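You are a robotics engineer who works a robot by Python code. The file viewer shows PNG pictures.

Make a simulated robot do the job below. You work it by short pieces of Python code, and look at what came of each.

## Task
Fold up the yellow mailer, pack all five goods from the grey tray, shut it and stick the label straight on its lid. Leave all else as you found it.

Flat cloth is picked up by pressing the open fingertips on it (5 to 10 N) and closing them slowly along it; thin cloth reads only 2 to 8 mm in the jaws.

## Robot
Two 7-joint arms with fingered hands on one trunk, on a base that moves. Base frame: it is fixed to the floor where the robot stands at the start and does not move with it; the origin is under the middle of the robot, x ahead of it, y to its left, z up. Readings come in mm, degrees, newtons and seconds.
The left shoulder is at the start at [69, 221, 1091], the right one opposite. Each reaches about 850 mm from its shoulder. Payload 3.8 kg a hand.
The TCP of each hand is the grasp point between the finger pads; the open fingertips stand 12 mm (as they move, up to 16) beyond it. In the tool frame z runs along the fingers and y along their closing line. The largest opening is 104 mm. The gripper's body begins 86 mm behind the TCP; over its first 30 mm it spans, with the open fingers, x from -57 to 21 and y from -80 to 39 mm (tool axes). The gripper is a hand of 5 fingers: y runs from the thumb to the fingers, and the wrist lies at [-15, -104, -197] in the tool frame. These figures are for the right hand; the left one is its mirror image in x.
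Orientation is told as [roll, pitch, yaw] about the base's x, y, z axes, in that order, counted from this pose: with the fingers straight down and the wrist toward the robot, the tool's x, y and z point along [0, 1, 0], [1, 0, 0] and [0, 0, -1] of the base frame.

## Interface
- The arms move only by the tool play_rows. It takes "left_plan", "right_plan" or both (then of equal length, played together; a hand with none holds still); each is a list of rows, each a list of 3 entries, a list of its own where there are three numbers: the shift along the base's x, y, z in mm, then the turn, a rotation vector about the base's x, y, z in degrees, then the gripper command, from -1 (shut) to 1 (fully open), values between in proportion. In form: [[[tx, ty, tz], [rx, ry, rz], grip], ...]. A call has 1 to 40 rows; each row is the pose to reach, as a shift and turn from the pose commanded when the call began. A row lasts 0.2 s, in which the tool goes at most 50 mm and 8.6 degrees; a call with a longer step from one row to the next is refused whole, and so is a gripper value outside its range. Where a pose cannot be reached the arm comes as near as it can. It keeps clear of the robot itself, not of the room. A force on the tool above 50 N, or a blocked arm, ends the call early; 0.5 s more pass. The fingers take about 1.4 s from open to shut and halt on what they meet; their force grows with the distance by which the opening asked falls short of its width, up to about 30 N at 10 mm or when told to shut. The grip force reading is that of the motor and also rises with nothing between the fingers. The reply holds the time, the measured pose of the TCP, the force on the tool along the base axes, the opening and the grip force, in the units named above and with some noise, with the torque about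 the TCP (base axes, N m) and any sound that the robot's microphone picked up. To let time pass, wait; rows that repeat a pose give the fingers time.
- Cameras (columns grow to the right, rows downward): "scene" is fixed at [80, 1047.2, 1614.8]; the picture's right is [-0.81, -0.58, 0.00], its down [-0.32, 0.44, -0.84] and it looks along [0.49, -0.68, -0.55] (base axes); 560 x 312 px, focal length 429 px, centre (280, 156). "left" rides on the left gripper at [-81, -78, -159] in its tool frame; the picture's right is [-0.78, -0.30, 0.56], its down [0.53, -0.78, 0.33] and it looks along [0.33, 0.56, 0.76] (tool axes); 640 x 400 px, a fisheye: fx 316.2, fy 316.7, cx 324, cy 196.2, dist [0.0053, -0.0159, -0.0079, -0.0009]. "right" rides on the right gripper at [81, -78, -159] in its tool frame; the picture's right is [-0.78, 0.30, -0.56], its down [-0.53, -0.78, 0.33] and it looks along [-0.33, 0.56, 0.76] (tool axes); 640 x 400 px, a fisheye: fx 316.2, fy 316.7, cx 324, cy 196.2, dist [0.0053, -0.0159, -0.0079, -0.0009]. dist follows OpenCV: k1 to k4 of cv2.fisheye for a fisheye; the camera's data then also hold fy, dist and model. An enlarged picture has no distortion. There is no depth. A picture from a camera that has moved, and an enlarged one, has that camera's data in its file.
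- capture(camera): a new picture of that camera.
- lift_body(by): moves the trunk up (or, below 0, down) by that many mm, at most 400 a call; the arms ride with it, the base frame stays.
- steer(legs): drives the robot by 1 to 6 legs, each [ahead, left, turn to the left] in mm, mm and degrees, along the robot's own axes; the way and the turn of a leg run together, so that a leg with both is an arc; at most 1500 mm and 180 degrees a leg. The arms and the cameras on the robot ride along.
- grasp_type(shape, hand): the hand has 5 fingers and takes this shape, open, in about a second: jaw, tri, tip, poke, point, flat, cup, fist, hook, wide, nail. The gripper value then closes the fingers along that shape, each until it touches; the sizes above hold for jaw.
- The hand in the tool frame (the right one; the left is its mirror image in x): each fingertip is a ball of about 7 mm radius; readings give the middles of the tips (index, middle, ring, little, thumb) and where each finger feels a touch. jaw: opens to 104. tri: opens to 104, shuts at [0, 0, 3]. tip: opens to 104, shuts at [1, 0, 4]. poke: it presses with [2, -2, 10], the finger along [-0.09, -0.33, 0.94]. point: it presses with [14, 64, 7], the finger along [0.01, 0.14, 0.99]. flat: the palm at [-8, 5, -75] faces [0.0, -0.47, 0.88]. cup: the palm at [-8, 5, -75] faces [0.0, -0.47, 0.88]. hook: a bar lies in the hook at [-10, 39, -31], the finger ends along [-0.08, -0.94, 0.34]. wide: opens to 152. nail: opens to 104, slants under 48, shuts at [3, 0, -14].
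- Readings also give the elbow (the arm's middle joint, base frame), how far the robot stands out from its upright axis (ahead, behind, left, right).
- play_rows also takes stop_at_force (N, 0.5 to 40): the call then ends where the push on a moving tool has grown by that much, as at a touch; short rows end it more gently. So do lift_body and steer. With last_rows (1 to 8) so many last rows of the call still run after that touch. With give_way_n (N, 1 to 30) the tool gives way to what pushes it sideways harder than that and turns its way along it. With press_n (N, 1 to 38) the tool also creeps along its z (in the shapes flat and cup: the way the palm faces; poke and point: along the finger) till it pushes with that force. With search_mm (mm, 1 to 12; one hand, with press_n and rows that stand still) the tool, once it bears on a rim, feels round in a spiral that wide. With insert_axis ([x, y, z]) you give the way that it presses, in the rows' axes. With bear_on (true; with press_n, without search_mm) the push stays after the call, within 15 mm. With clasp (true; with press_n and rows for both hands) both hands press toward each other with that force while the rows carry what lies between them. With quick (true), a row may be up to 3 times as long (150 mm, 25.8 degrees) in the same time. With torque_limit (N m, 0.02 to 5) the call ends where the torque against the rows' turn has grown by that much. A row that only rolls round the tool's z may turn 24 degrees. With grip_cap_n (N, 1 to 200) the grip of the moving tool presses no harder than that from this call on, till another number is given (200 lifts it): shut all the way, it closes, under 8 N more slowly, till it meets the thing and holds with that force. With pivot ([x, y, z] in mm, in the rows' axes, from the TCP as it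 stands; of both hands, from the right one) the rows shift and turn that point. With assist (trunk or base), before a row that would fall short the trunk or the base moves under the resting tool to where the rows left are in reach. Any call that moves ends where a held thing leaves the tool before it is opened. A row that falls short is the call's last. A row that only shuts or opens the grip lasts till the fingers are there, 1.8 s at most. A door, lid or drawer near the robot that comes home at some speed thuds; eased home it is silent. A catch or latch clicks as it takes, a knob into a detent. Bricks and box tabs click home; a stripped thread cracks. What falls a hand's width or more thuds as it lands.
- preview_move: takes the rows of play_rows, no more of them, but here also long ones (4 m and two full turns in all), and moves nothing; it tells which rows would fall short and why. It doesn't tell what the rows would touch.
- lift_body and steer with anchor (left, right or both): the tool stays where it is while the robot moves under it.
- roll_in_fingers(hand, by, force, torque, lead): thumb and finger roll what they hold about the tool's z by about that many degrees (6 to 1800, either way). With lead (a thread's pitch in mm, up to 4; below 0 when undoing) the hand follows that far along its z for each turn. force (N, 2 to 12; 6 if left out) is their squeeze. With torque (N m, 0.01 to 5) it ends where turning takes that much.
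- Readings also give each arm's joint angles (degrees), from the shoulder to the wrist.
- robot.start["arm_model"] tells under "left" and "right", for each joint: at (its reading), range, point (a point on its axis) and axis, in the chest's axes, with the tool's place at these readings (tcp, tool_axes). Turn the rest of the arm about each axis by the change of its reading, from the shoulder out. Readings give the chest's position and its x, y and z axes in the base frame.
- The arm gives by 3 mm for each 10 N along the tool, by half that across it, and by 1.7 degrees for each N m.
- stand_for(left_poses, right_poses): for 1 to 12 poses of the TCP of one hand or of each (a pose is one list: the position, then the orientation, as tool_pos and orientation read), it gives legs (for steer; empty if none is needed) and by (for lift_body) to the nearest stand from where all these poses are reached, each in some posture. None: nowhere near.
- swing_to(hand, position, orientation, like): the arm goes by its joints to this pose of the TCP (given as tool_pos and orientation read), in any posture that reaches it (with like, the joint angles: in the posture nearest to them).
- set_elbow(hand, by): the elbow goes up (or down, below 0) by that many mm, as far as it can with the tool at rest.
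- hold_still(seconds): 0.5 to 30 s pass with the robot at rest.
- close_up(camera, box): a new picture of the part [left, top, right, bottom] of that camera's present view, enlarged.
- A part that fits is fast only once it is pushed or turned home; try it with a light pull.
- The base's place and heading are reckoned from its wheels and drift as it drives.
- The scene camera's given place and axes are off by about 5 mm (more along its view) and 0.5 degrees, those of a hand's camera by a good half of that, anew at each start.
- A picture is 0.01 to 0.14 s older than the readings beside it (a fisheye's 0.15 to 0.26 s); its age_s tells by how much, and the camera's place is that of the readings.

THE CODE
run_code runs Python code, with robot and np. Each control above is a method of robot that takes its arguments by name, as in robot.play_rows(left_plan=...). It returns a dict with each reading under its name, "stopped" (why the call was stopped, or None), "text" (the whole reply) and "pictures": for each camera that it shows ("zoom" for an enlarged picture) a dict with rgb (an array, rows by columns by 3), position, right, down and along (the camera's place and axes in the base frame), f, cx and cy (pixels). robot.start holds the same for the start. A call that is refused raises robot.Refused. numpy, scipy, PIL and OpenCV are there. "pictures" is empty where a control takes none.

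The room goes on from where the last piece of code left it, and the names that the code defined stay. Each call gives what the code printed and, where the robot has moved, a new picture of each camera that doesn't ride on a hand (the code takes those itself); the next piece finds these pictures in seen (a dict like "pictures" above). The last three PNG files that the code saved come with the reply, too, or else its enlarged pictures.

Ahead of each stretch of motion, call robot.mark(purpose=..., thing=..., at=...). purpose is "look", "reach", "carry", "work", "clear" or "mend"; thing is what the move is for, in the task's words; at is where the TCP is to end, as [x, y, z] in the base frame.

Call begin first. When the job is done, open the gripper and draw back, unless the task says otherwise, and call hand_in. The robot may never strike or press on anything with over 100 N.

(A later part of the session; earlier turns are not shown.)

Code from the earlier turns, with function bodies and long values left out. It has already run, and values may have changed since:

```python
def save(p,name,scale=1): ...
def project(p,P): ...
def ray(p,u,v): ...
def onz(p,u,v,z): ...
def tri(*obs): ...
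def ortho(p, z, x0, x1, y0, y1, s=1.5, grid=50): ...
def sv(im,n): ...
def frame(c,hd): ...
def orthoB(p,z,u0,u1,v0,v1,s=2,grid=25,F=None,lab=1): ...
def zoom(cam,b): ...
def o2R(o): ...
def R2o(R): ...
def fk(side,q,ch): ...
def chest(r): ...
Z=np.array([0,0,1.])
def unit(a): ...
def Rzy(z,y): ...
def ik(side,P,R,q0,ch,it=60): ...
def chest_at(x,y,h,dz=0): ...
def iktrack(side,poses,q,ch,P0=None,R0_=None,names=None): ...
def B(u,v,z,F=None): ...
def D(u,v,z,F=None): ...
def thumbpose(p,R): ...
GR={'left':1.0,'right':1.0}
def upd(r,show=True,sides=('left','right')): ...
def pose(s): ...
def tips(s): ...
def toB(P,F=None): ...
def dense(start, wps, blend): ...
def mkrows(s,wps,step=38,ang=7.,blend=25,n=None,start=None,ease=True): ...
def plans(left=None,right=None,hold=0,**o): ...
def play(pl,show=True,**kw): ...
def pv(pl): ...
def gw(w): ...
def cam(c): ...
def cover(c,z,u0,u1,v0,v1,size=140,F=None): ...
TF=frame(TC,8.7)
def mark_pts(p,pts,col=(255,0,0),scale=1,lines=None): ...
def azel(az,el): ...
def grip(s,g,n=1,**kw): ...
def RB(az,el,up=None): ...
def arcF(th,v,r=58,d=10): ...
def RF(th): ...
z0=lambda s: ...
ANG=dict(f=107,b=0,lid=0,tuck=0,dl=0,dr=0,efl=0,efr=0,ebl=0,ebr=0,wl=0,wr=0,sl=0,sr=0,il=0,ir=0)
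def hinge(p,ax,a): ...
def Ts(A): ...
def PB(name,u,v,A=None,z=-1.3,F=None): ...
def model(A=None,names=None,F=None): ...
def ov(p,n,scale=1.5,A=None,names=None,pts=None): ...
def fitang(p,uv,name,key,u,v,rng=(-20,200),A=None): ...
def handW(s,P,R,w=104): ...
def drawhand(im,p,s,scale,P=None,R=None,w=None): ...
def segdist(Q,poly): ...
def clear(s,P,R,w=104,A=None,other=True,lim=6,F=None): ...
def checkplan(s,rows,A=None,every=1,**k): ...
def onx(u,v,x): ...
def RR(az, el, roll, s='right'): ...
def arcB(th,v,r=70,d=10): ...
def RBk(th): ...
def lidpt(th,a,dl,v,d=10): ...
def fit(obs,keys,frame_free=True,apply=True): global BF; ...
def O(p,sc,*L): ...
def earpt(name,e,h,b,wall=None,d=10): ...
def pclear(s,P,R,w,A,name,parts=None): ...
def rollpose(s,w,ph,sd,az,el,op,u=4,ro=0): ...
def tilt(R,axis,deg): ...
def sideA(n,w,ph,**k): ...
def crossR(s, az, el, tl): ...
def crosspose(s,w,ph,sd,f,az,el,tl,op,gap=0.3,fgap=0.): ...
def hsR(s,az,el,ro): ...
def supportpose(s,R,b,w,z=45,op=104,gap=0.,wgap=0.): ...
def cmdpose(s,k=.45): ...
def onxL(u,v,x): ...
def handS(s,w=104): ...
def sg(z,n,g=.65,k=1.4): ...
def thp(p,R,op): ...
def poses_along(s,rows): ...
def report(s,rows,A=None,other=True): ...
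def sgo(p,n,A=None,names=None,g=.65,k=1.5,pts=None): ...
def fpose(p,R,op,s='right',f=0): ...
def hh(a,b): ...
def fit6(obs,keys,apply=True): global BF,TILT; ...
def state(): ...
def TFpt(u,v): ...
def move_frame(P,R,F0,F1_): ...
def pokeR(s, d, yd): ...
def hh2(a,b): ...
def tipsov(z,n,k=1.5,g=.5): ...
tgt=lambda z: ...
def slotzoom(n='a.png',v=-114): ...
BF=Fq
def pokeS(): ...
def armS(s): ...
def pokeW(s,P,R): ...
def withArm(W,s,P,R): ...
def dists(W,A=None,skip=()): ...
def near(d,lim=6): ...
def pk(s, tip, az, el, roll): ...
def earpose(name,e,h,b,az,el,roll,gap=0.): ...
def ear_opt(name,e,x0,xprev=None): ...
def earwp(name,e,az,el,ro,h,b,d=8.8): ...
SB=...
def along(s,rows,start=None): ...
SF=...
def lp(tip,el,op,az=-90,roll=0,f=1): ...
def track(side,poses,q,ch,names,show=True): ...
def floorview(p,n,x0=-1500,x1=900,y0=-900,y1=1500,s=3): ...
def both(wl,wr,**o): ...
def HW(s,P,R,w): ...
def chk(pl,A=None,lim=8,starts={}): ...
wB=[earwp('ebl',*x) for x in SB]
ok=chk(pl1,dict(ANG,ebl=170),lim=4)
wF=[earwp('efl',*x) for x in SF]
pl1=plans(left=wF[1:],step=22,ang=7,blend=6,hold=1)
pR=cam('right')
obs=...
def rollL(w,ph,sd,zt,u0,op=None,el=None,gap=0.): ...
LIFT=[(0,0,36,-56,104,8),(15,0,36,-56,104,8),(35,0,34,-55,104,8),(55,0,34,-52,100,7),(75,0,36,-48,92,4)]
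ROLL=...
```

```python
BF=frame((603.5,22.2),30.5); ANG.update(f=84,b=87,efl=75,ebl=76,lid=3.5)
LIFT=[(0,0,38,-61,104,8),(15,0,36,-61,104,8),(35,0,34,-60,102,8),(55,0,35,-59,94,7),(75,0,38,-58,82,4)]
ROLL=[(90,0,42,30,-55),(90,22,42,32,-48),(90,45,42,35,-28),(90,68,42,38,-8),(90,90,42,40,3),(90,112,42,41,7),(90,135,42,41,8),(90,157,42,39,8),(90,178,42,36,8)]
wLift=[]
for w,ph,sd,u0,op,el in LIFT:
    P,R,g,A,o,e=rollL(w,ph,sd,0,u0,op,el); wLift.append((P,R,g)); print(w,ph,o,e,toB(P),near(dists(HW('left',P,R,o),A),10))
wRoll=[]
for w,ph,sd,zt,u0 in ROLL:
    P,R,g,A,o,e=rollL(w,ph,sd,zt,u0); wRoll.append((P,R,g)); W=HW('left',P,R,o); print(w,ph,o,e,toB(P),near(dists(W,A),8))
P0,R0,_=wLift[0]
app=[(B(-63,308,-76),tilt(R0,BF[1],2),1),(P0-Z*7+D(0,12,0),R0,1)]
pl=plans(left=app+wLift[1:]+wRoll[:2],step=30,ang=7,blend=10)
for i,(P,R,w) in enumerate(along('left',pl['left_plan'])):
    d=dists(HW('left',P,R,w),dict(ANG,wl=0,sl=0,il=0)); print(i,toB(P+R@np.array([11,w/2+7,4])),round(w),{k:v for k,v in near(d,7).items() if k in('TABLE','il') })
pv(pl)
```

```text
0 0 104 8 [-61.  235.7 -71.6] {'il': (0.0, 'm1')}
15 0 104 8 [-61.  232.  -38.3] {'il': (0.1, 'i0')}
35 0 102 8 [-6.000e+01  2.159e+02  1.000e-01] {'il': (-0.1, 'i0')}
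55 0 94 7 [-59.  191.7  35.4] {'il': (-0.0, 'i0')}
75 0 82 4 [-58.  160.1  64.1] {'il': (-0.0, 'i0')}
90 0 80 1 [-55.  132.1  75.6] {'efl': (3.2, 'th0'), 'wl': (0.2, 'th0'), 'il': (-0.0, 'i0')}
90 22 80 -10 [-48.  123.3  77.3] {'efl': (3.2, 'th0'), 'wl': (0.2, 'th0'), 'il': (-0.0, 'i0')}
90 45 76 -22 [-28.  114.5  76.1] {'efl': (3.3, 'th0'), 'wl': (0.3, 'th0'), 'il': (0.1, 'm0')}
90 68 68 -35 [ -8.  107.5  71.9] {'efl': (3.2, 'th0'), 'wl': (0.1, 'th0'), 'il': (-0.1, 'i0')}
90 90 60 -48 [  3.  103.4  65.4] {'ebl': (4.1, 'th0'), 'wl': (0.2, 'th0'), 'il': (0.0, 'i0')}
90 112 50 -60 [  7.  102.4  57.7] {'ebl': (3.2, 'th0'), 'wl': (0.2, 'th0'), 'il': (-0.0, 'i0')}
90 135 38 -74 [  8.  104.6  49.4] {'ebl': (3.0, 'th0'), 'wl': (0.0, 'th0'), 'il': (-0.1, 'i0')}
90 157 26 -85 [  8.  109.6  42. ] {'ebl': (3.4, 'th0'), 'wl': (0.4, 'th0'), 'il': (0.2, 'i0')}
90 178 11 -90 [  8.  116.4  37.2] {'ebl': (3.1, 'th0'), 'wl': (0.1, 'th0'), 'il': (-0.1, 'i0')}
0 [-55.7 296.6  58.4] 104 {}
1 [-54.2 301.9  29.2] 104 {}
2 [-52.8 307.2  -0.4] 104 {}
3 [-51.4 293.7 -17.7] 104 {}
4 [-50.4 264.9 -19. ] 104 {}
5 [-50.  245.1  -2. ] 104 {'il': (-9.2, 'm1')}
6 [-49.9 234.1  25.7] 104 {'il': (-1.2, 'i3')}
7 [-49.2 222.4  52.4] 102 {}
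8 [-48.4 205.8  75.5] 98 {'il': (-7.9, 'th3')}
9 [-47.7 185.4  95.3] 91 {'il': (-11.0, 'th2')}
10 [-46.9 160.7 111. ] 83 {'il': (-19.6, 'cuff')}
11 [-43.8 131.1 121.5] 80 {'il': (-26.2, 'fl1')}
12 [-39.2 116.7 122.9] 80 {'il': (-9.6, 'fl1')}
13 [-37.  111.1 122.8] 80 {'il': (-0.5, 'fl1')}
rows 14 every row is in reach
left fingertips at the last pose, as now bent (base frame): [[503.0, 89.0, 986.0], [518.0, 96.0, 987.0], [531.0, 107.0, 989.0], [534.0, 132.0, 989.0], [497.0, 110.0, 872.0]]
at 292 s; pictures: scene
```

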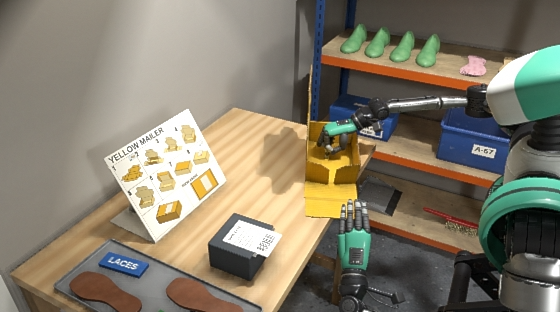

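```python
robot.mark(purpose='work',thing='left side wall, up',at=wRoll[1][0].tolist())
r=play(pl,grip_cap_n=10); state()
pR=cam('right'); A=sideA('l',90,22,efl=90,ebl=90); sgo(pR,'a.png',A); zS=zoom('scene',[280,110,400,220]); sgo(zS,'b.png',A,g=.8,k=1.8); sgo(cam('left'),'c.png',A)
```

```text
t 295.4 stopped: stopped in row 14 (left hand): the held thing left the tool; the commanded pose is now the measured one | left joints allow a turn about the tool's z of: [220.0, -120.0] / stopped in row 14 (left hand): the held thing left the tool; the commanded pose is now the measured one
  L [492.3, 106.8, 929.1] [0.2, -87.1, -60.4] F [-2.2, 3.7, -1.8] w 81.0 g 9.9 elb [102. 416. 816.] q [25, 15, -32, 95, -27, 42, 60]
     left_touch [None, None, None, None, [-3.9, -50.0, 11.2]]
  R [629.0, 17.3, 860.9] [5.7, -18.0, 36.2] F [0.3, -3.0, 18.2] w 0.0 g 0.0 elb [ 271. -317. 1030.] q [75, 63, -70, 102, 72, -33, 13]
     right_touch [[2.6, -1.9, 7.8], None, None, None, None]
left [[-59.1, 122.5, 119.0], [-41.6, 123.6, 121.3], [-24.9, 125.6, 123.3], [-10.9, 140.0, 123.6], [-53.5, 126.9, 31.7]]
  F(box axes) [-0.   4.3 -1.8]
  touch 4 [-56.9 120.7  25.1]
right [[14.6, -13.9, 4.8], [2.5, -32.9, 49.4], [-0.3, -49.8, 54.4], [-2.1, -62.6, 58.3], [12.1, -5.5, 46.8]]
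  F(box axes) [-1.3 -2.7 18.2]
  touch 0 [ 19.7 -13.8  -0.3]
at 295 s; pictures: scene, a.png, b.png, c.png
```

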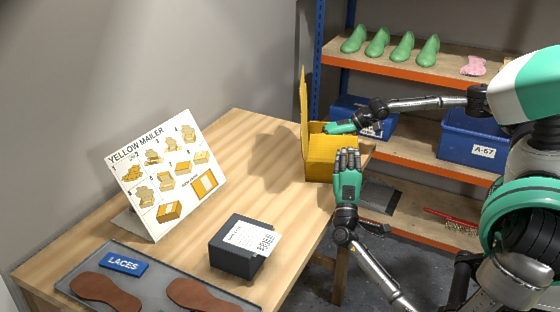

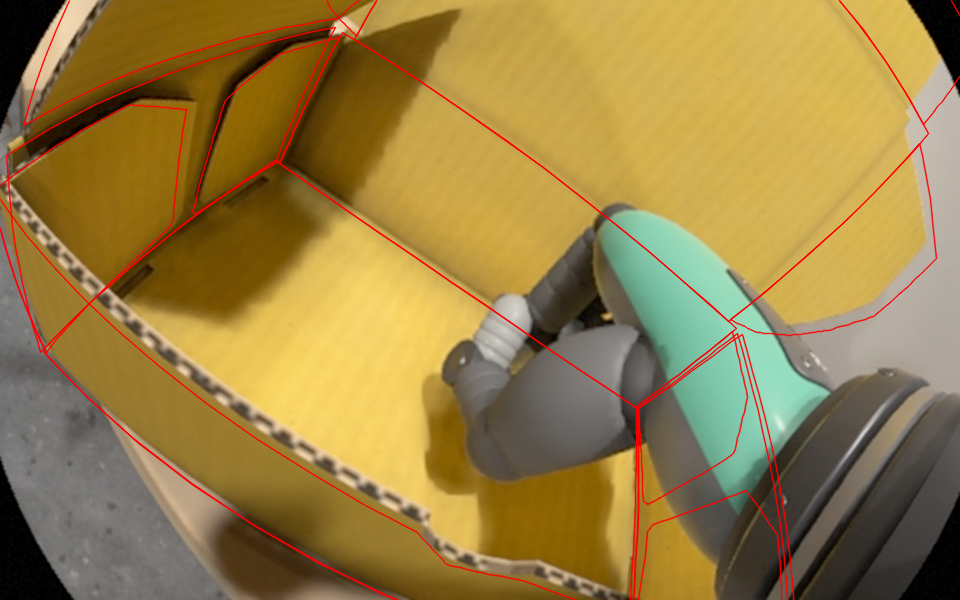

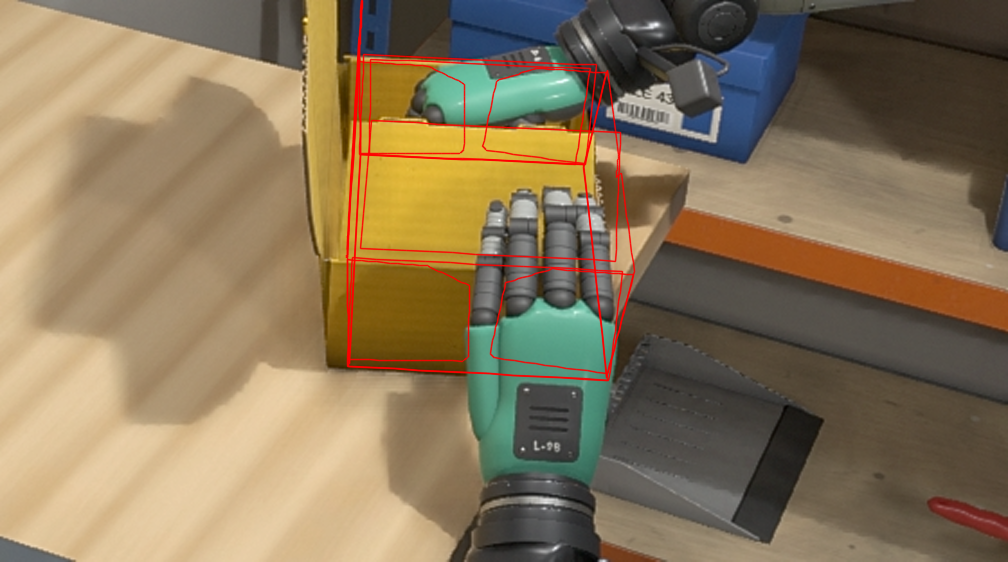

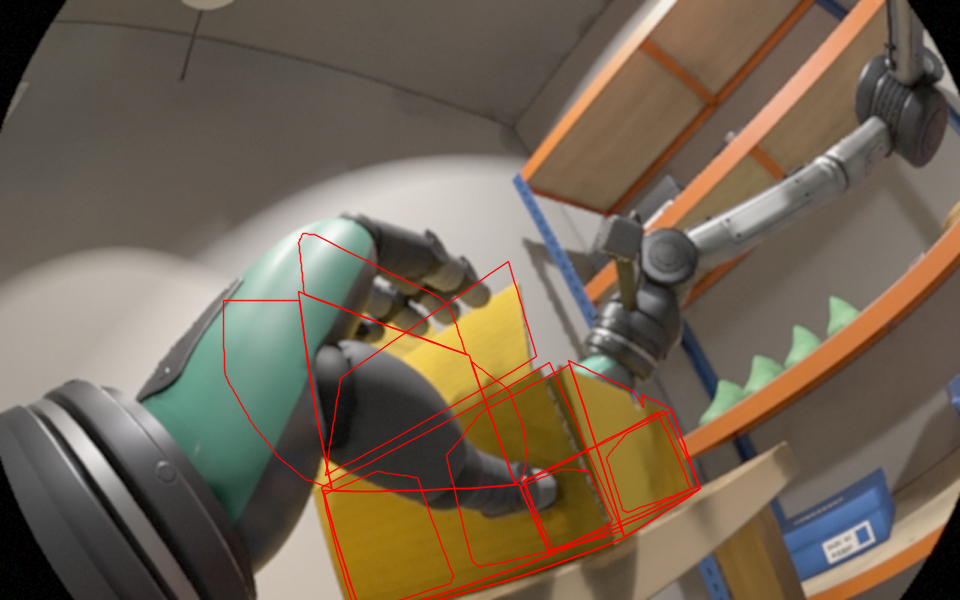

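```python
BF=frame((606,23.5),30.7); ANG.update(f=85,b=84,lid=2.5,wl=90,efl=90,ebl=90)
ROLL=[(90,45,42,35,-34),(90,68,42,38,-12),(90,90,42,40,2),(90,112,42,41,7),(90,135,42,41,8),(90,157,42,39,8),(90,178,42,36,8)]
wRoll=[rollL(*x)[:3] for x in ROLL]
print(toB(pose('left')[0]),[toB(w[0]).tolist() for w in wRoll])
GR['left']=gw(81)
pl=plans(left=wRoll[:4],step=16,ang=7,blend=6); pv(pl)
robot.mark(purpose='work',thing='left inner wall, rolled over the ears',at=wRoll[3][0].tolist())
r=play(pl,stop_at_force=15); state()
pR=cam('right'); A=sideA('l',90,112,efl=90,ebl=90); sgo(pR,'a.png',A); zS=zoom('scene',[280,110,400,220]); sg(zS,'b.png',g=.8,k=1.8); sgo(cam('left'),'c.png',A)
```

```text
[-55.2 129.7  75.6] [[-34.0, 114.5, 76.1], [-12.0, 107.5, 71.9], [2.0, 103.4, 65.4], [7.0, 102.4, 57.7], [8.0, 104.6, 49.4], [8.0, 109.6, 42.0], [8.0, 116.4, 37.2]]
rows 10 every row is in reach
left fingertips at the last pose, as now bent (base frame): [[576.0, 77.0, 928.0], [591.0, 85.0, 930.0], [606.0, 93.0, 934.0], [614.0, 107.0, 947.0], [541.0, 145.0, 886.0]]
t 299.1 stopped: None | left joints allow a turn about the tool's z of: [360.0, -200.0]
  L [559.9, 115.6, 912.9] [-0.3, -29.9, -59.2] F [-3.0, -0.9, 2.4] w 48.1 g 4.3 elb [ 262.  515. 1122.] q [111, 32, -112, 95, -33, 9, 128]
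     left_touch [[-5.4, 28.6, 7.0], [12.8, 31.3, 10.8], [27.3, 25.9, 5.8], None, [-2.0, -24.8, 6.1]]
  R [628.8, 17.2, 860.9] [5.6, -18.1, 36.2] F [0.9, -0.2, 17.6] w 0.0 g 0.1 elb [ 269. -316. 1032.] q [75, 63, -70, 102, 72, -33, 13]
     right_touch [[2.5, -2.2, 8.0], None, None, None, None]
left [[1.8, 74.4, 71.2], [18.6, 71.8, 72.3], [34.6, 77.3, 72.7], [49.9, 82.9, 84.1], [4.9, 127.3, 41.7]]
  F(box axes) [-3.   0.8  2.4]
  touch 0 [ 2.  74.5 67.6]
  touch 1 [20.2 70.2 65.6]
  touch 2 [34.7 77.4 67.2]
  touch 4 [  5.3 121.2  41.8]
right [[11.5, -13.8, 4.8], [-0.7, -32.7, 49.4], [-3.6, -49.5, 54.4], [-5.5, -62.4, 58.3], [9.0, -5.3, 46.8]]
  F(box axes) [ 0.7 -0.6 17.6]
  touch 0 [ 16.4 -13.8  -0.6]
at 299 s; pictures: scene, a.png, b.png, c.png
```

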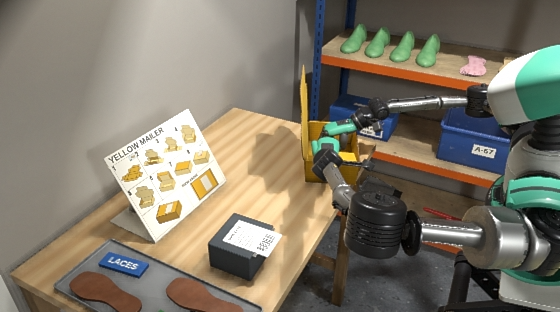

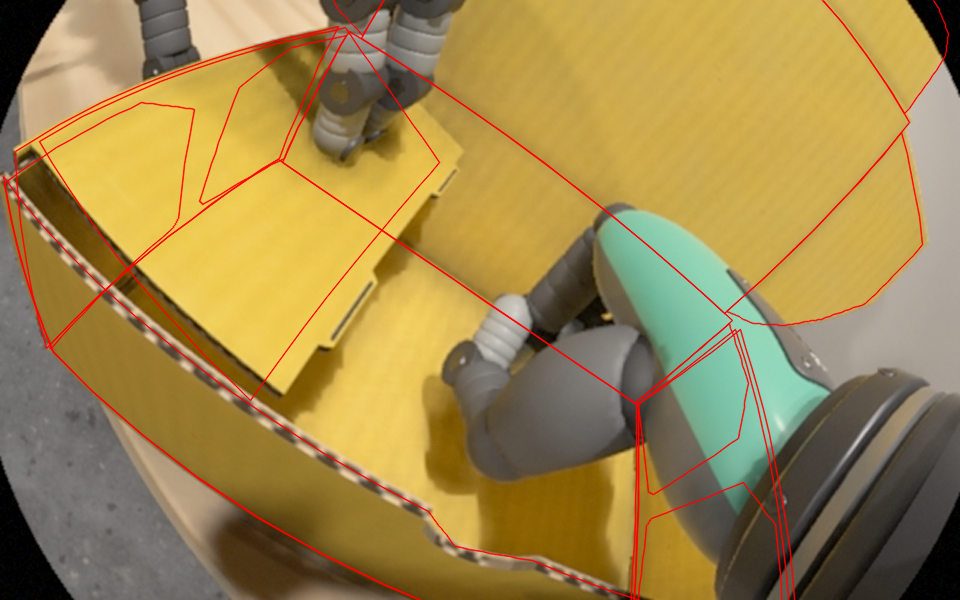

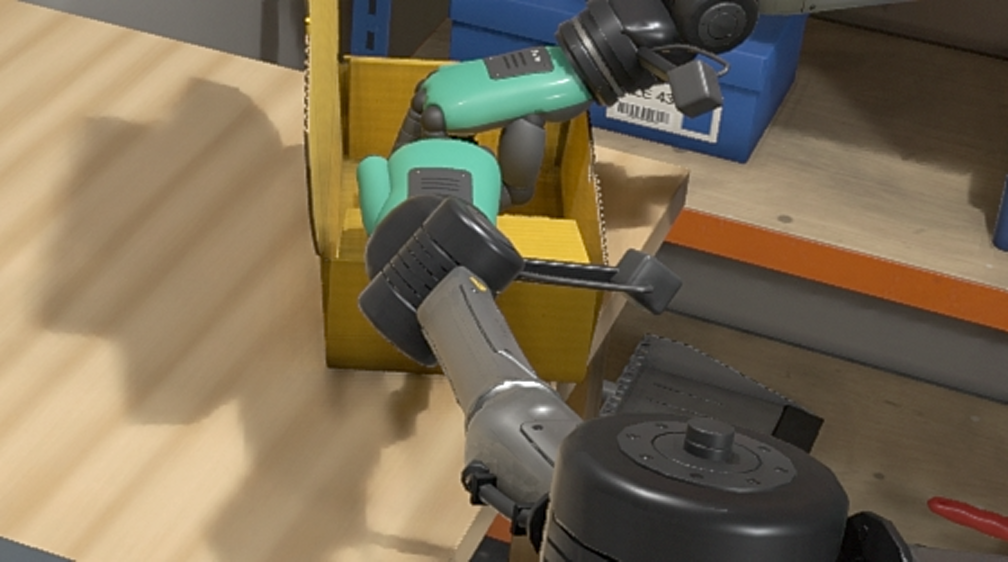

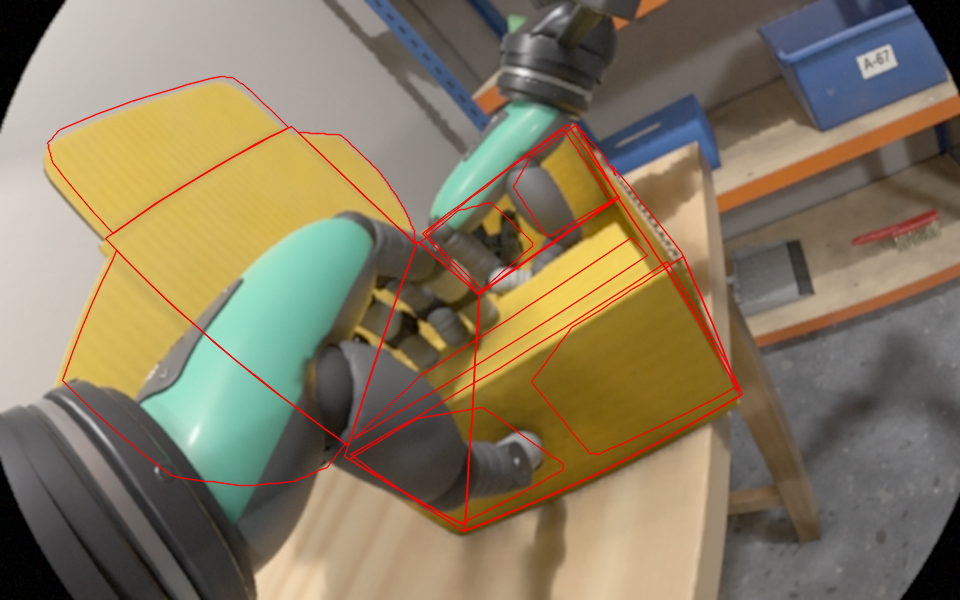

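```python
wl=wRoll[4:]+[(B(8,116.5,37),wRoll[-1][1],gw(4))]
pl=plans(left=wl,step=12,ang=7,blend=5); pl['left_plan']+=[pl['left_plan'][-1][:2]+[-1]]*2; pv(pl)
robot.mark(purpose='work',thing='left inner wall, flat against the ears',at=wl[-1][0].tolist())
r=play(pl,stop_at_force=15,grip_cap_n=14); state()
pR=cam('right'); A=dict(ANG,sl=62,il=118); sgo(pR,'a.png',A)
c=project(pR,B(0,114,30))[0]; z=zoom('right',[max(0,c[0]-110),c[1]-110,c[0]+110,c[1]+110]); sg(z,'b.png',k=1.5); sgo(cam('left'),'c.png',A)
```

```text
rows 8 every row is in reach
left fingertips at the last pose, as now bent (base frame): [[565.0, 97.0, 884.0], [580.0, 105.0, 886.0], [592.0, 116.0, 888.0], [605.0, 123.0, 901.0], [537.0, 152.0, 886.0]]
t 301.8 stopped: None | left joints allow a turn about the tool's z of: [60.0, -20.0]
  L [554.3, 126.3, 889.2] [0.1, -0.1, -59.1] F [0.7, -0.8, 2.7] w 23.9 g 13.8 elb [ 279.  413. 1219.] q [131, 10, -132, 83, -32, 28, 149]
     left_mean force [1.2, -1.59, 2.17]
     left_touch [[-6.4, 14.9, 4.7], [10.7, 15.0, 5.4], None, None, [-1.5, -5.9, 0.5]]
  R [628.8, 17.3, 860.9] [5.6, -18.1, 36.2] F [1.0, -0.5, 17.5] w 0.0 g 0.1 elb [ 271. -320. 1031.] q [75, 63, -70, 102, 72, -33, 13]
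     right_mean force [1.18, -0.01, 18.43]
     right_touch [[3.0, -1.9, 7.1], None, None, None, None]
left [[2.2, 96.7, 31.7], [18.6, 94.1, 32.9], [35.5, 91.7, 35.8], [51.7, 96.7, 47.8], [6.7, 126.0, 34.4]]
  F(box axes) [ 0.2 -1.   2.7]
  touch 0 [ 1.7 99.9 31. ]
  touch 1 [18.8 99.8 30.3]
  touch 4 [  6.5 120.7  35.2]
right [[11.6, -13.7, 4.8], [-0.7, -32.6, 49.4], [-3.6, -49.4, 54.4], [-5.4, -62.3, 58.3], [9.0, -5.2, 46.8]]
  F(box axes) [ 0.6 -0.9 17.5]
  touch 0 [ 16.4 -13.3   0.4]
at 302 s; pictures: scene, a.png, b.png, c.png
```

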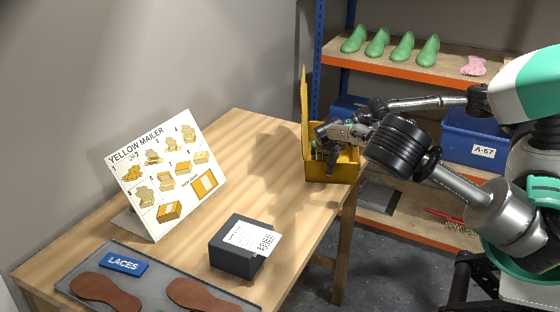

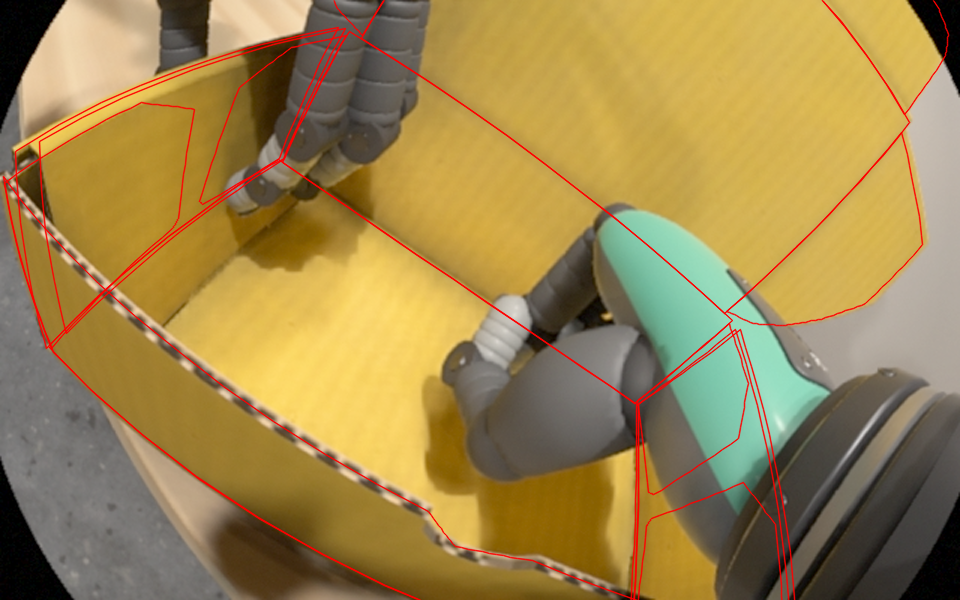

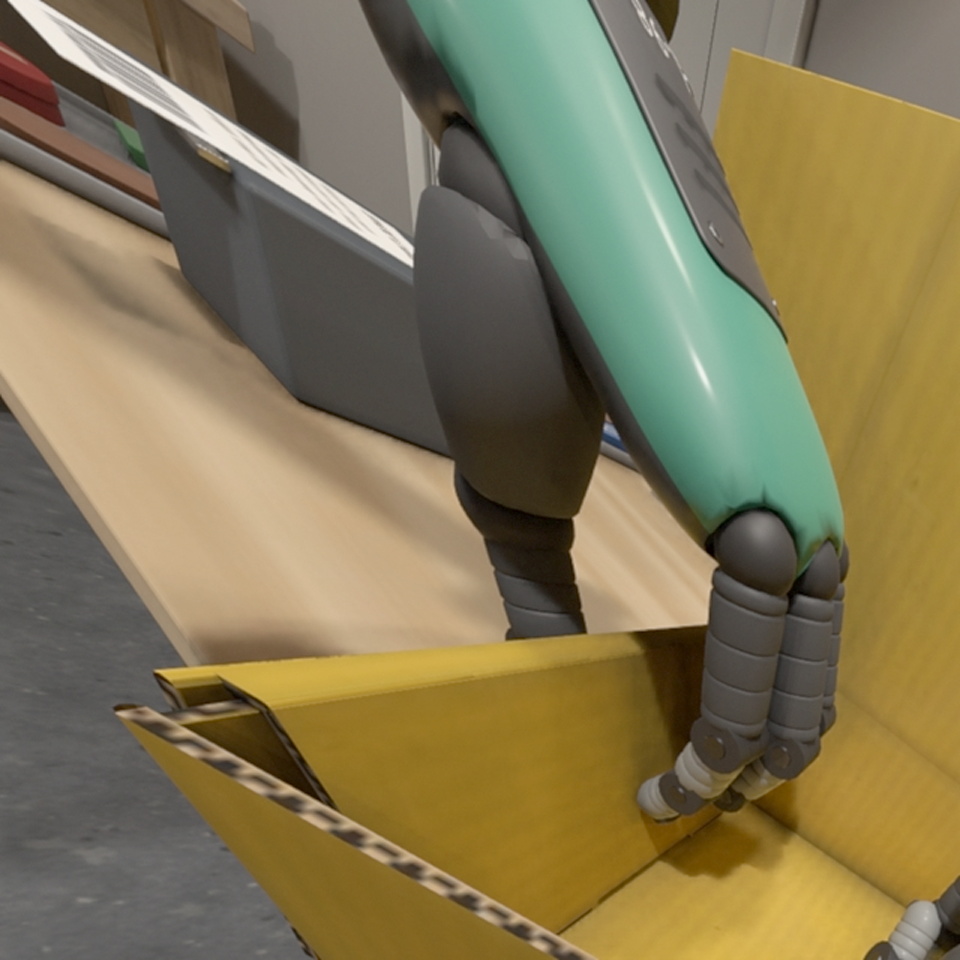

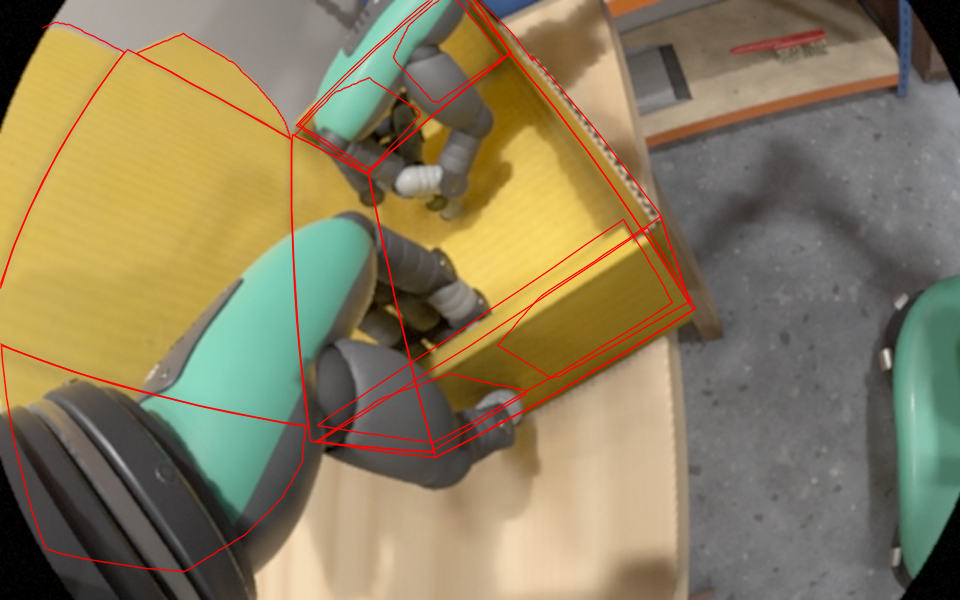

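```python
robot.mark(purpose='work',thing='left inner wall, flat against the ears',at=(pose('left')[0]+Z*2).tolist())
r=play({'left_plan':[[D(0,1,z).tolist(),[0,0,0],-1] for z in (1,2,3,3,3,3)]},grip_cap_n=30); state()
pR=cam('right'); z=zoom('right',[0,80,220,300]); sg(z,'b.png',k=1.5)
```

```text
t 303.5 stopped: None | left joints allow a turn about the tool's z of: [60.0, -20.0]
  L [552.1, 130.6, 889.4] [0.1, 0.2, -59.3] F [-3.2, 3.6, -3.2] w 12.1 g 29.2 elb [ 280.  414. 1223.] q [132, 10, -132, 83, -32, 29, 149]
     left_mean force [-2.65, 3.06, -3.92]
     left_touch [[-4.2, 7.7, 3.4], [10.9, 8.5, 2.3], [27.3, 8.0, -0.5], [42.7, 7.8, -12.1], [-1.5, -2.3, 1.7]]
  R [628.9, 17.2, 860.9] [5.6, -18.1, 36.2] F [0.1, -1.0, 18.1] w 0.0 g 0.1 elb [ 271. -320. 1031.] q [75, 63, -70, 102, 72, -33, 13]
     right_mean force [1.13, -1.03, 18.37]
     right_touch [[2.9, -1.9, 8.4], None, None, None, None]
left [[2.7, 107.6, 32.7], [19.4, 106.2, 34.8], [35.2, 105.5, 36.7], [51.2, 106.7, 47.4], [8.1, 126.3, 34.9]]
  F(box axes) [-0.9  4.7 -3.2]
  touch 0 [  4.1 111.9  32.5]
  touch 1 [ 19.2 111.1  33.6]
  touch 2 [ 35.6 111.6  36.4]
  touch 3 [ 51.  111.8  48. ]
  touch 4 [  6.8 121.9  34.2]
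right [[11.6, -13.8, 4.8], [-0.7, -32.7, 49.4], [-3.6, -49.6, 54.4], [-5.4, -62.4, 58.3], [9.1, -5.4, 46.8]]
  F(box axes) [-0.4 -0.9 18.1]
  touch 0 [ 16.8 -13.4  -0.9]
at 304 s; pictures: scene, b.png
```

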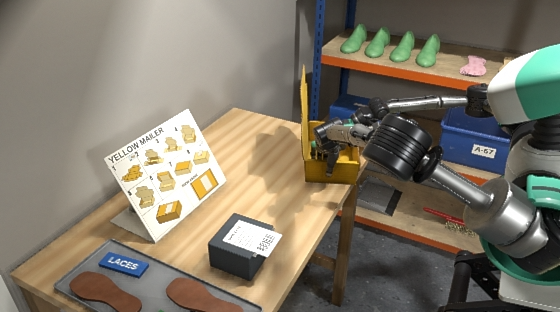

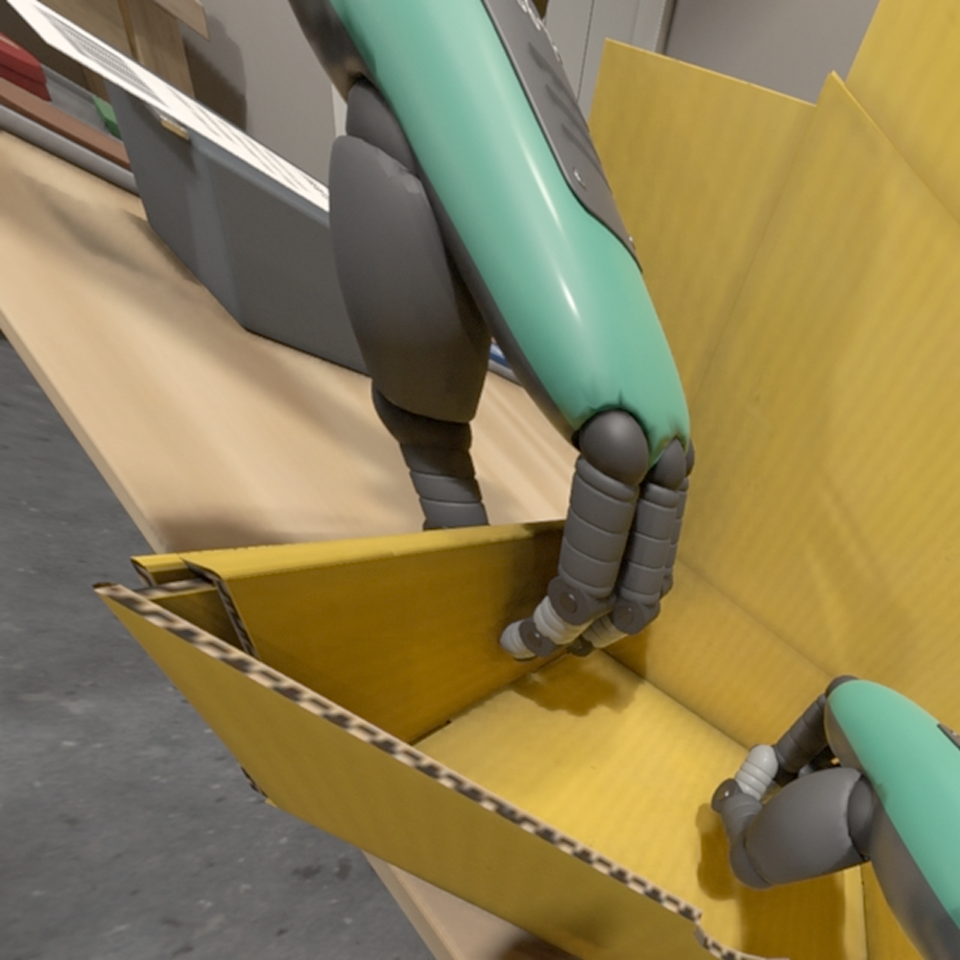

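```python
c=project(pR,B(-5,112,3))[0]; z=zoom('right',[c[0]-35,c[1]-35,c[0]+35,c[1]+35]); sg(z,'a.png',k=1.4,g=.6)
z2=zoom('right',[0,85,50,135]); sg(z2,'c.png',k=1.2,g=.6)
zS=zoom('scene',[30,220,290,312]); sg(zS,'b.png',k=2.2,g=.8)
pS=cam('scene')
for nm,(u,v) in dict(laces=(124,265),insoleA=(105,292),insoleB=(205,297),trayFarL=(55,289),trayFarR=(112,240),trayR=(260,308),tableFarL=(10,275)).items():
    X=onz(pS,u,v,856); print(nm,X.round(),toB(X,TF))
```

```text
laces [781. 694. 856.] [373.1 820.1   2.5]
insoleA [750. 767. 856.] [353.8 897.    2.5]
insoleB [564. 650. 856.] [152.1 809.1   2.5]
trayFarL [846. 826. 856.] [457.7 940.9   2.5]
trayFarR [873. 660. 856.] [459.  772.1   2.5]
trayR [451. 603. 856.] [ 33.  779.8   2.5]
tableFarL [966. 864. 856.] [581.9 960.1   2.5]
at 304 s; pictures: a.png, c.png, b.png
```

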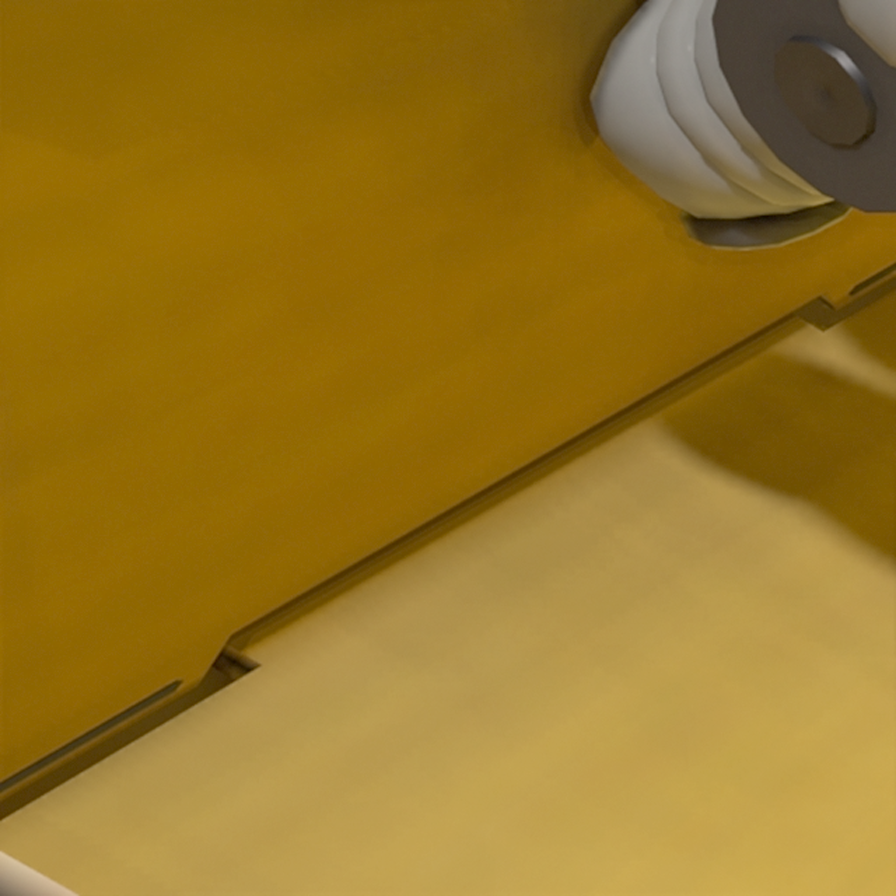

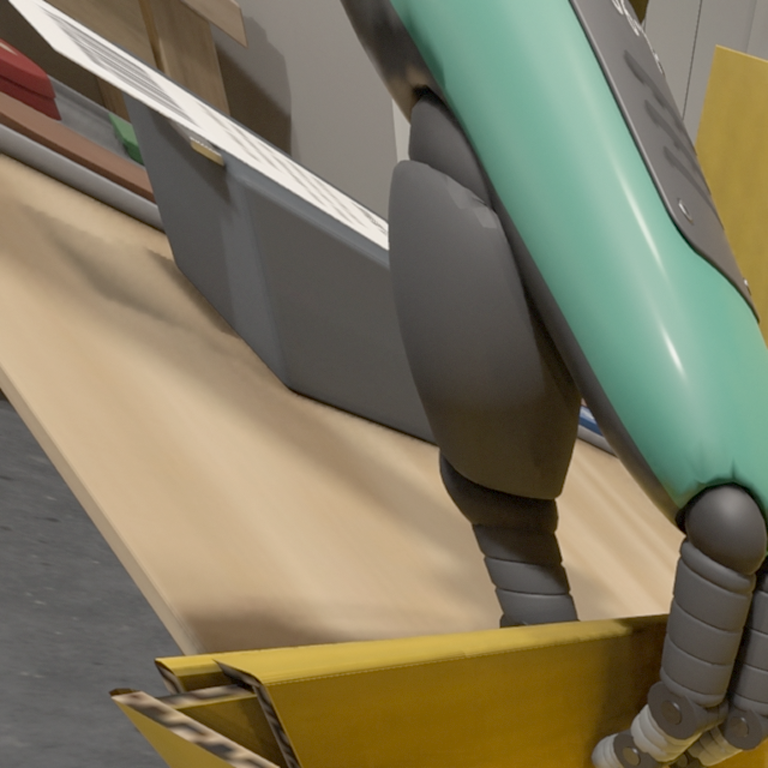

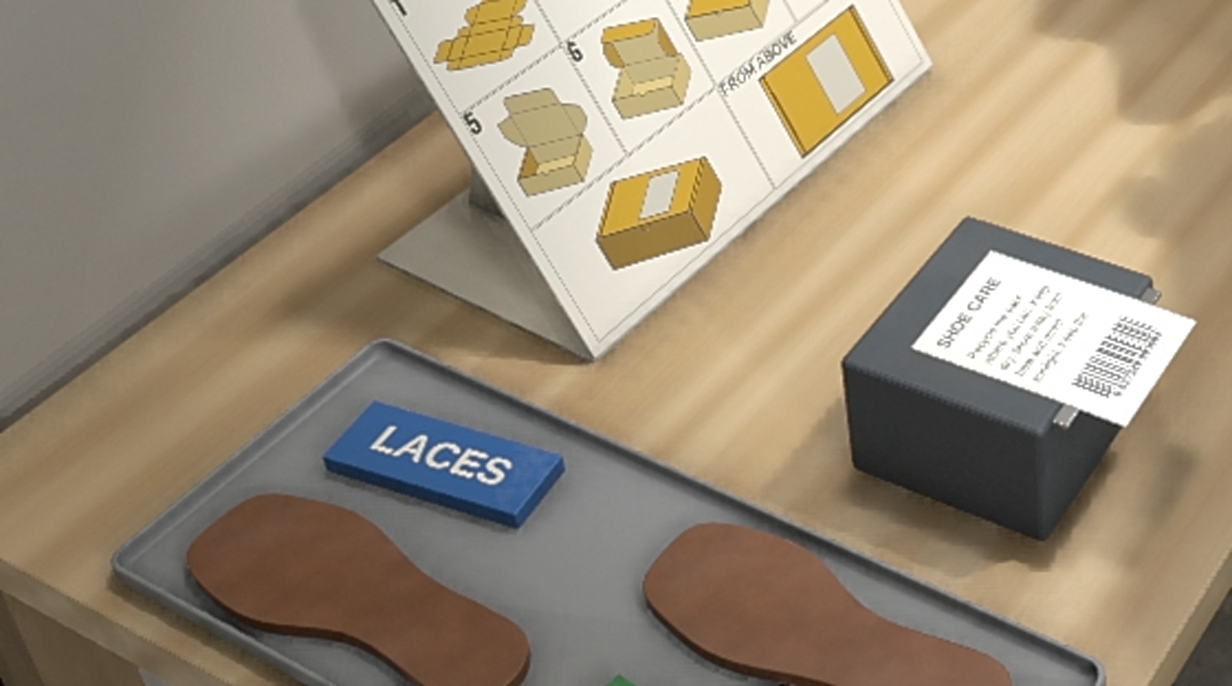

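```python
ANG.update(sl=78,il=102)
BF0=BF; BFn=frame(TFpt(122,212),20)
PL,RL=pose('left'); PR,RRr=pose('right')
Pn,Rn=move_frame(PL,RL,BF0,BFn)
Rq=pokeR('right',D(.15,.06,-1,BFn),D(np.cos(np.radians(10)),np.sin(np.radians(10)),0,BFn))
TRc=np.array([2.5,-4,3.5])
Ppre=B(-54,110,104,BFn)-Rq@TRc
rr=mkrows('right',[(PR+Z*100+D(-12,0,0),RRr),(Ppre,Rq)],step=34,blend=25,start=cmdpose('right'),n=10)
rl=[[[0,0,0],[0,0,0],-1]]*2+mkrows('left',[(Pn-Z*1.5,Rn,-1)],step=16,ang=4,n=len(rr)-2,start=cmdpose('left'))
pl={'left_plan':rl,'right_plan':rr}
for i,(a,b) in enumerate(zip(along('left',rl),along('right',rr,cmdpose('right')))): print(i,hh2(HW('left',a[0],a[1],9),HW('right',*b)),toB(b[0]))
BF=BFn; Pp=B(-50,114,83)-Rq@TRc; print('press pose',hh2(HW('left',Pn,Rn,9),HW('right',Pp,Rq,0)),near(dists(HW('right',Pp,Rq,0)),8)); BF=BF0
t=robot.preview_move(**pl)['text'].split('\n')[0]; print(t)
```

```text
0 (72.6, 'm2', 'i') [ 16.1 -16.5  13.4]
1 (75.3, 'm2', 'i') [ 12.7 -16.7  40.8]
2 (79.3, 'm2', 'tip') [  9.3 -16.8  68.3]
3 (84.0, 'm3', 'tip') [  5.9 -14.6  95.4]
4 (67.0, 'i3', 'tip') [  4.    8.2 107.6]
5 (43.6, 'i3', 'tip') [  3.5  35.9 107.8]
6 (23.4, 'i3', 'tip') [  3.   63.6 108.1]
7 (13.4, 'i3', 'tip') [  2.5  91.2 108.3]
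8 (19.4, 'p10', 'm') [  2.  118.9 108.5]
9 (21.6, 'p10', 'm') [  1.7 132.7 108.7]
press pose (12.5, 'p10', 'm') {'efl': (6.1, 'tip'), 'wl': (4.0, 'tip'), 'il': (1.1, 'tip')}
every row is in reach
at 304 s; pictures: scene
```

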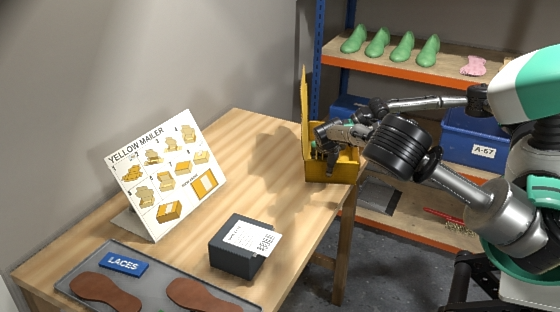

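```python
Rq=pokeR('right',D(.15,.06,-1,BFn),D(np.cos(np.radians(-10)),np.sin(np.radians(-10)),0,BFn))
Ppre=B(-54,110,104,BFn)-Rq@TRc
rr=mkrows('right',[(PR+Z*104+D(-26,0,0),RRr),(Ppre,Rq)],step=34,blend=25,start=cmdpose('right'),n=10)
rl=[[[0,0,0],[0,0,0],-1]]*1+mkrows('left',[(Pn-Z*1.5,Rn,-1)],step=16,ang=4,n=7,start=cmdpose('left')); rl+=[rl[-1]]*(len(rr)-len(rl))
pl={'left_plan':rl,'right_plan':rr}
print([hh2(HW('left',a[0],a[1],9),HW('right',*b))[0] for a,b in zip(along('left',rl),along('right',rr,cmdpose('right')))])
for b in along('right',rr,cmdpose('right'))[:4]: print(near(dists(HW('right',*b)),8))
BF=BFn; Pp=B(-50,114,83)-Rq@TRc; print('press pose',hh2(HW('left',Pn,Rn,9),HW('right',Pp,Rq,0))); BF=BF0
t=robot.preview_move(**pl)['text'].split('\n')[0]; print(t)
```

```text
[72.6, 77.0, 84.7, 92.5, 79.3, 58.6, 42.2, 29.5, 26.3, 27.2]
{'base': (3.7, 'tip'), 'TABLE': (6.2, 'tip')}
{}
{}
{}
press pose (18.9, 'p10', 'm')
every row is in reach
at 304 s; pictures: scene
```

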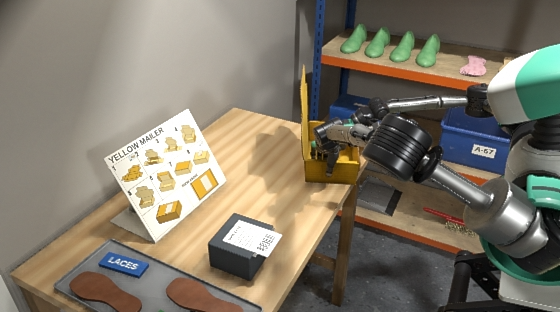

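```python
robot.mark(purpose='carry',thing='yellow mailer, fully onto the table',at=Pn.tolist())
pl['left_plan']+=[pl['left_plan'][-1]]; pl['right_plan']+=[pl['right_plan'][-1]]
r=play(pl,grip_cap_n=20); BF=BFn; state()
pL=cam('left'); pR=cam('right'); sgo(pL,'a.png'); sgo(pR,'b.png')
```

```text
t 306.2 stopped: None | left joints allow a turn about the tool's z of: [30.0, -30.0] / right joints allow a turn about the tool's z of: [90.0, -240.0]
  L [594.8, 168.8, 890.3] [0.0, 0.4, -69.8] F [-1.8, -0.2, 2.9] w 10.7 g 19.8 elb [ 294.  427. 1172.] q [120, 13, -124, 66, -31, 46, 128]
     left_touch [[-5.5, 8.7, 4.1], [9.5, 7.9, 2.6], [27.1, 7.2, -1.5], None, [-1.1, -0.4, 1.3]]
  R [536.6, 135.9, 956.1] [11.2, -26.0, 7.6] F [-0.1, 0.9, -0.4] w 0.0 g 0.1 elb [ 321. -261. 1014.] q [78, 48, -68, 130, 21, -78, 80]
left [[5.9, 103.9, 31.9], [22.1, 104.4, 33.0], [38.0, 104.4, 37.3], [54.0, 105.7, 48.6], [9.7, 123.0, 35.5]]
  F(box axes) [-1.8  0.4  2.9]
  touch 0 [  5.1 108.4  32.6]
  touch 1 [ 20.1 109.2  34.1]
  touch 2 [ 37.7 110.   38.2]
  touch 4 [  9.5 117.5  35.5]
right [[-63.3, 112.4, 100.0], [-82.2, 93.2, 140.2], [-90.2, 77.6, 143.1], [-95.9, 65.5, 145.4], [-66.2, 116.6, 140.5]]
  F(box axes) [ 0.2  0.9 -0.4]
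at 306 s; pictures: scene, a.png, b.png
```

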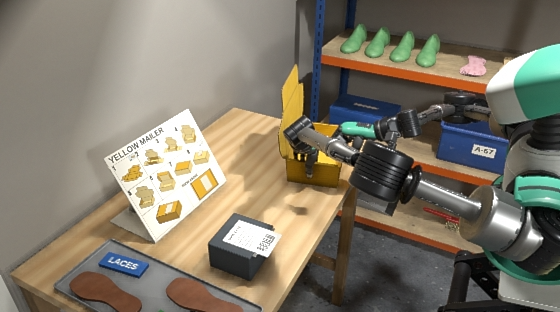

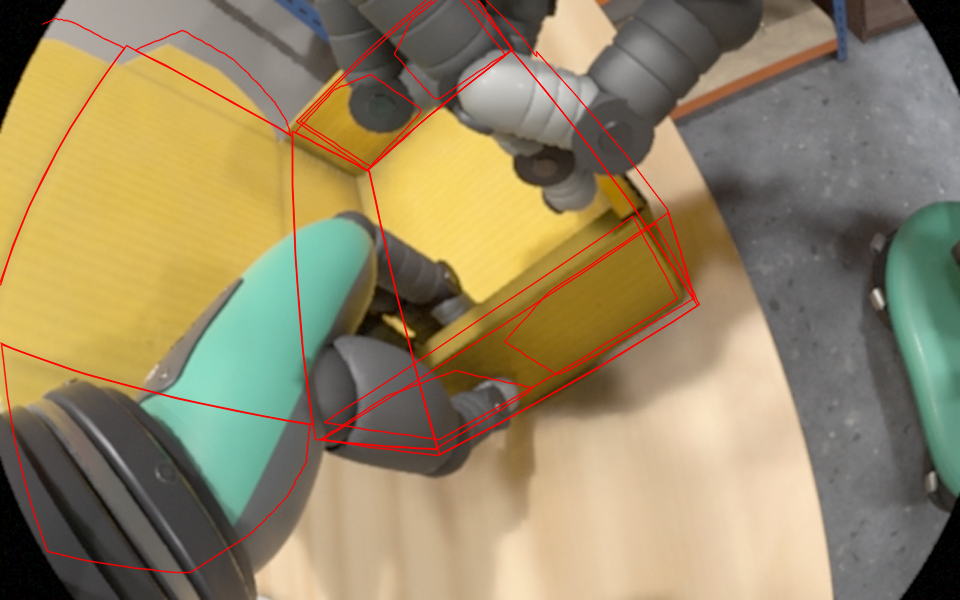

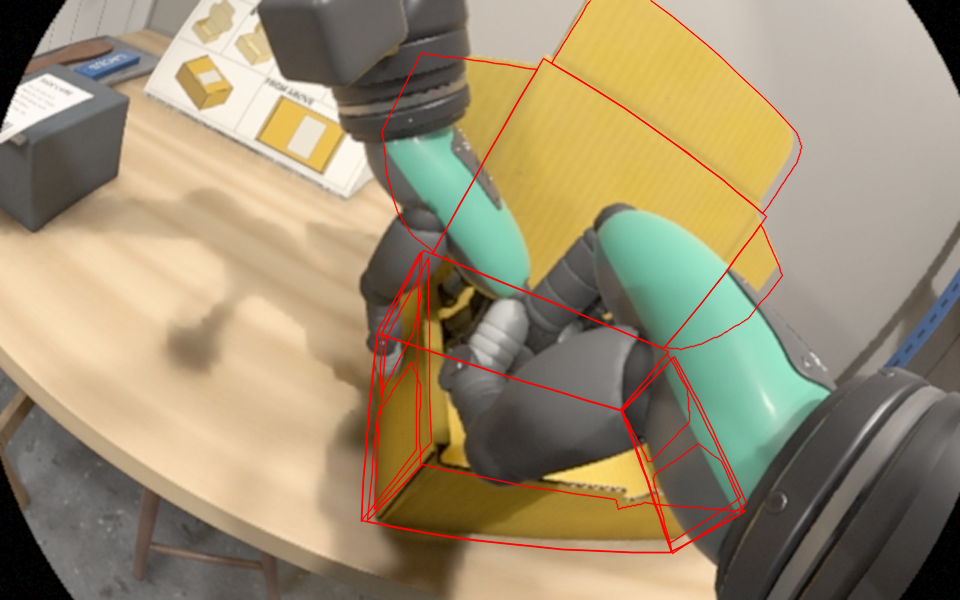

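```python
zL=zoom('left',[350,90,480,220]); zR=zoom('right',[230,230,350,350]); sg(zL,'a.png',k=1.5,g=.5); sg(zR,'b.png',k=1.5,g=.5)
```

```text
at 306 s; pictures: a.png, b.png
```

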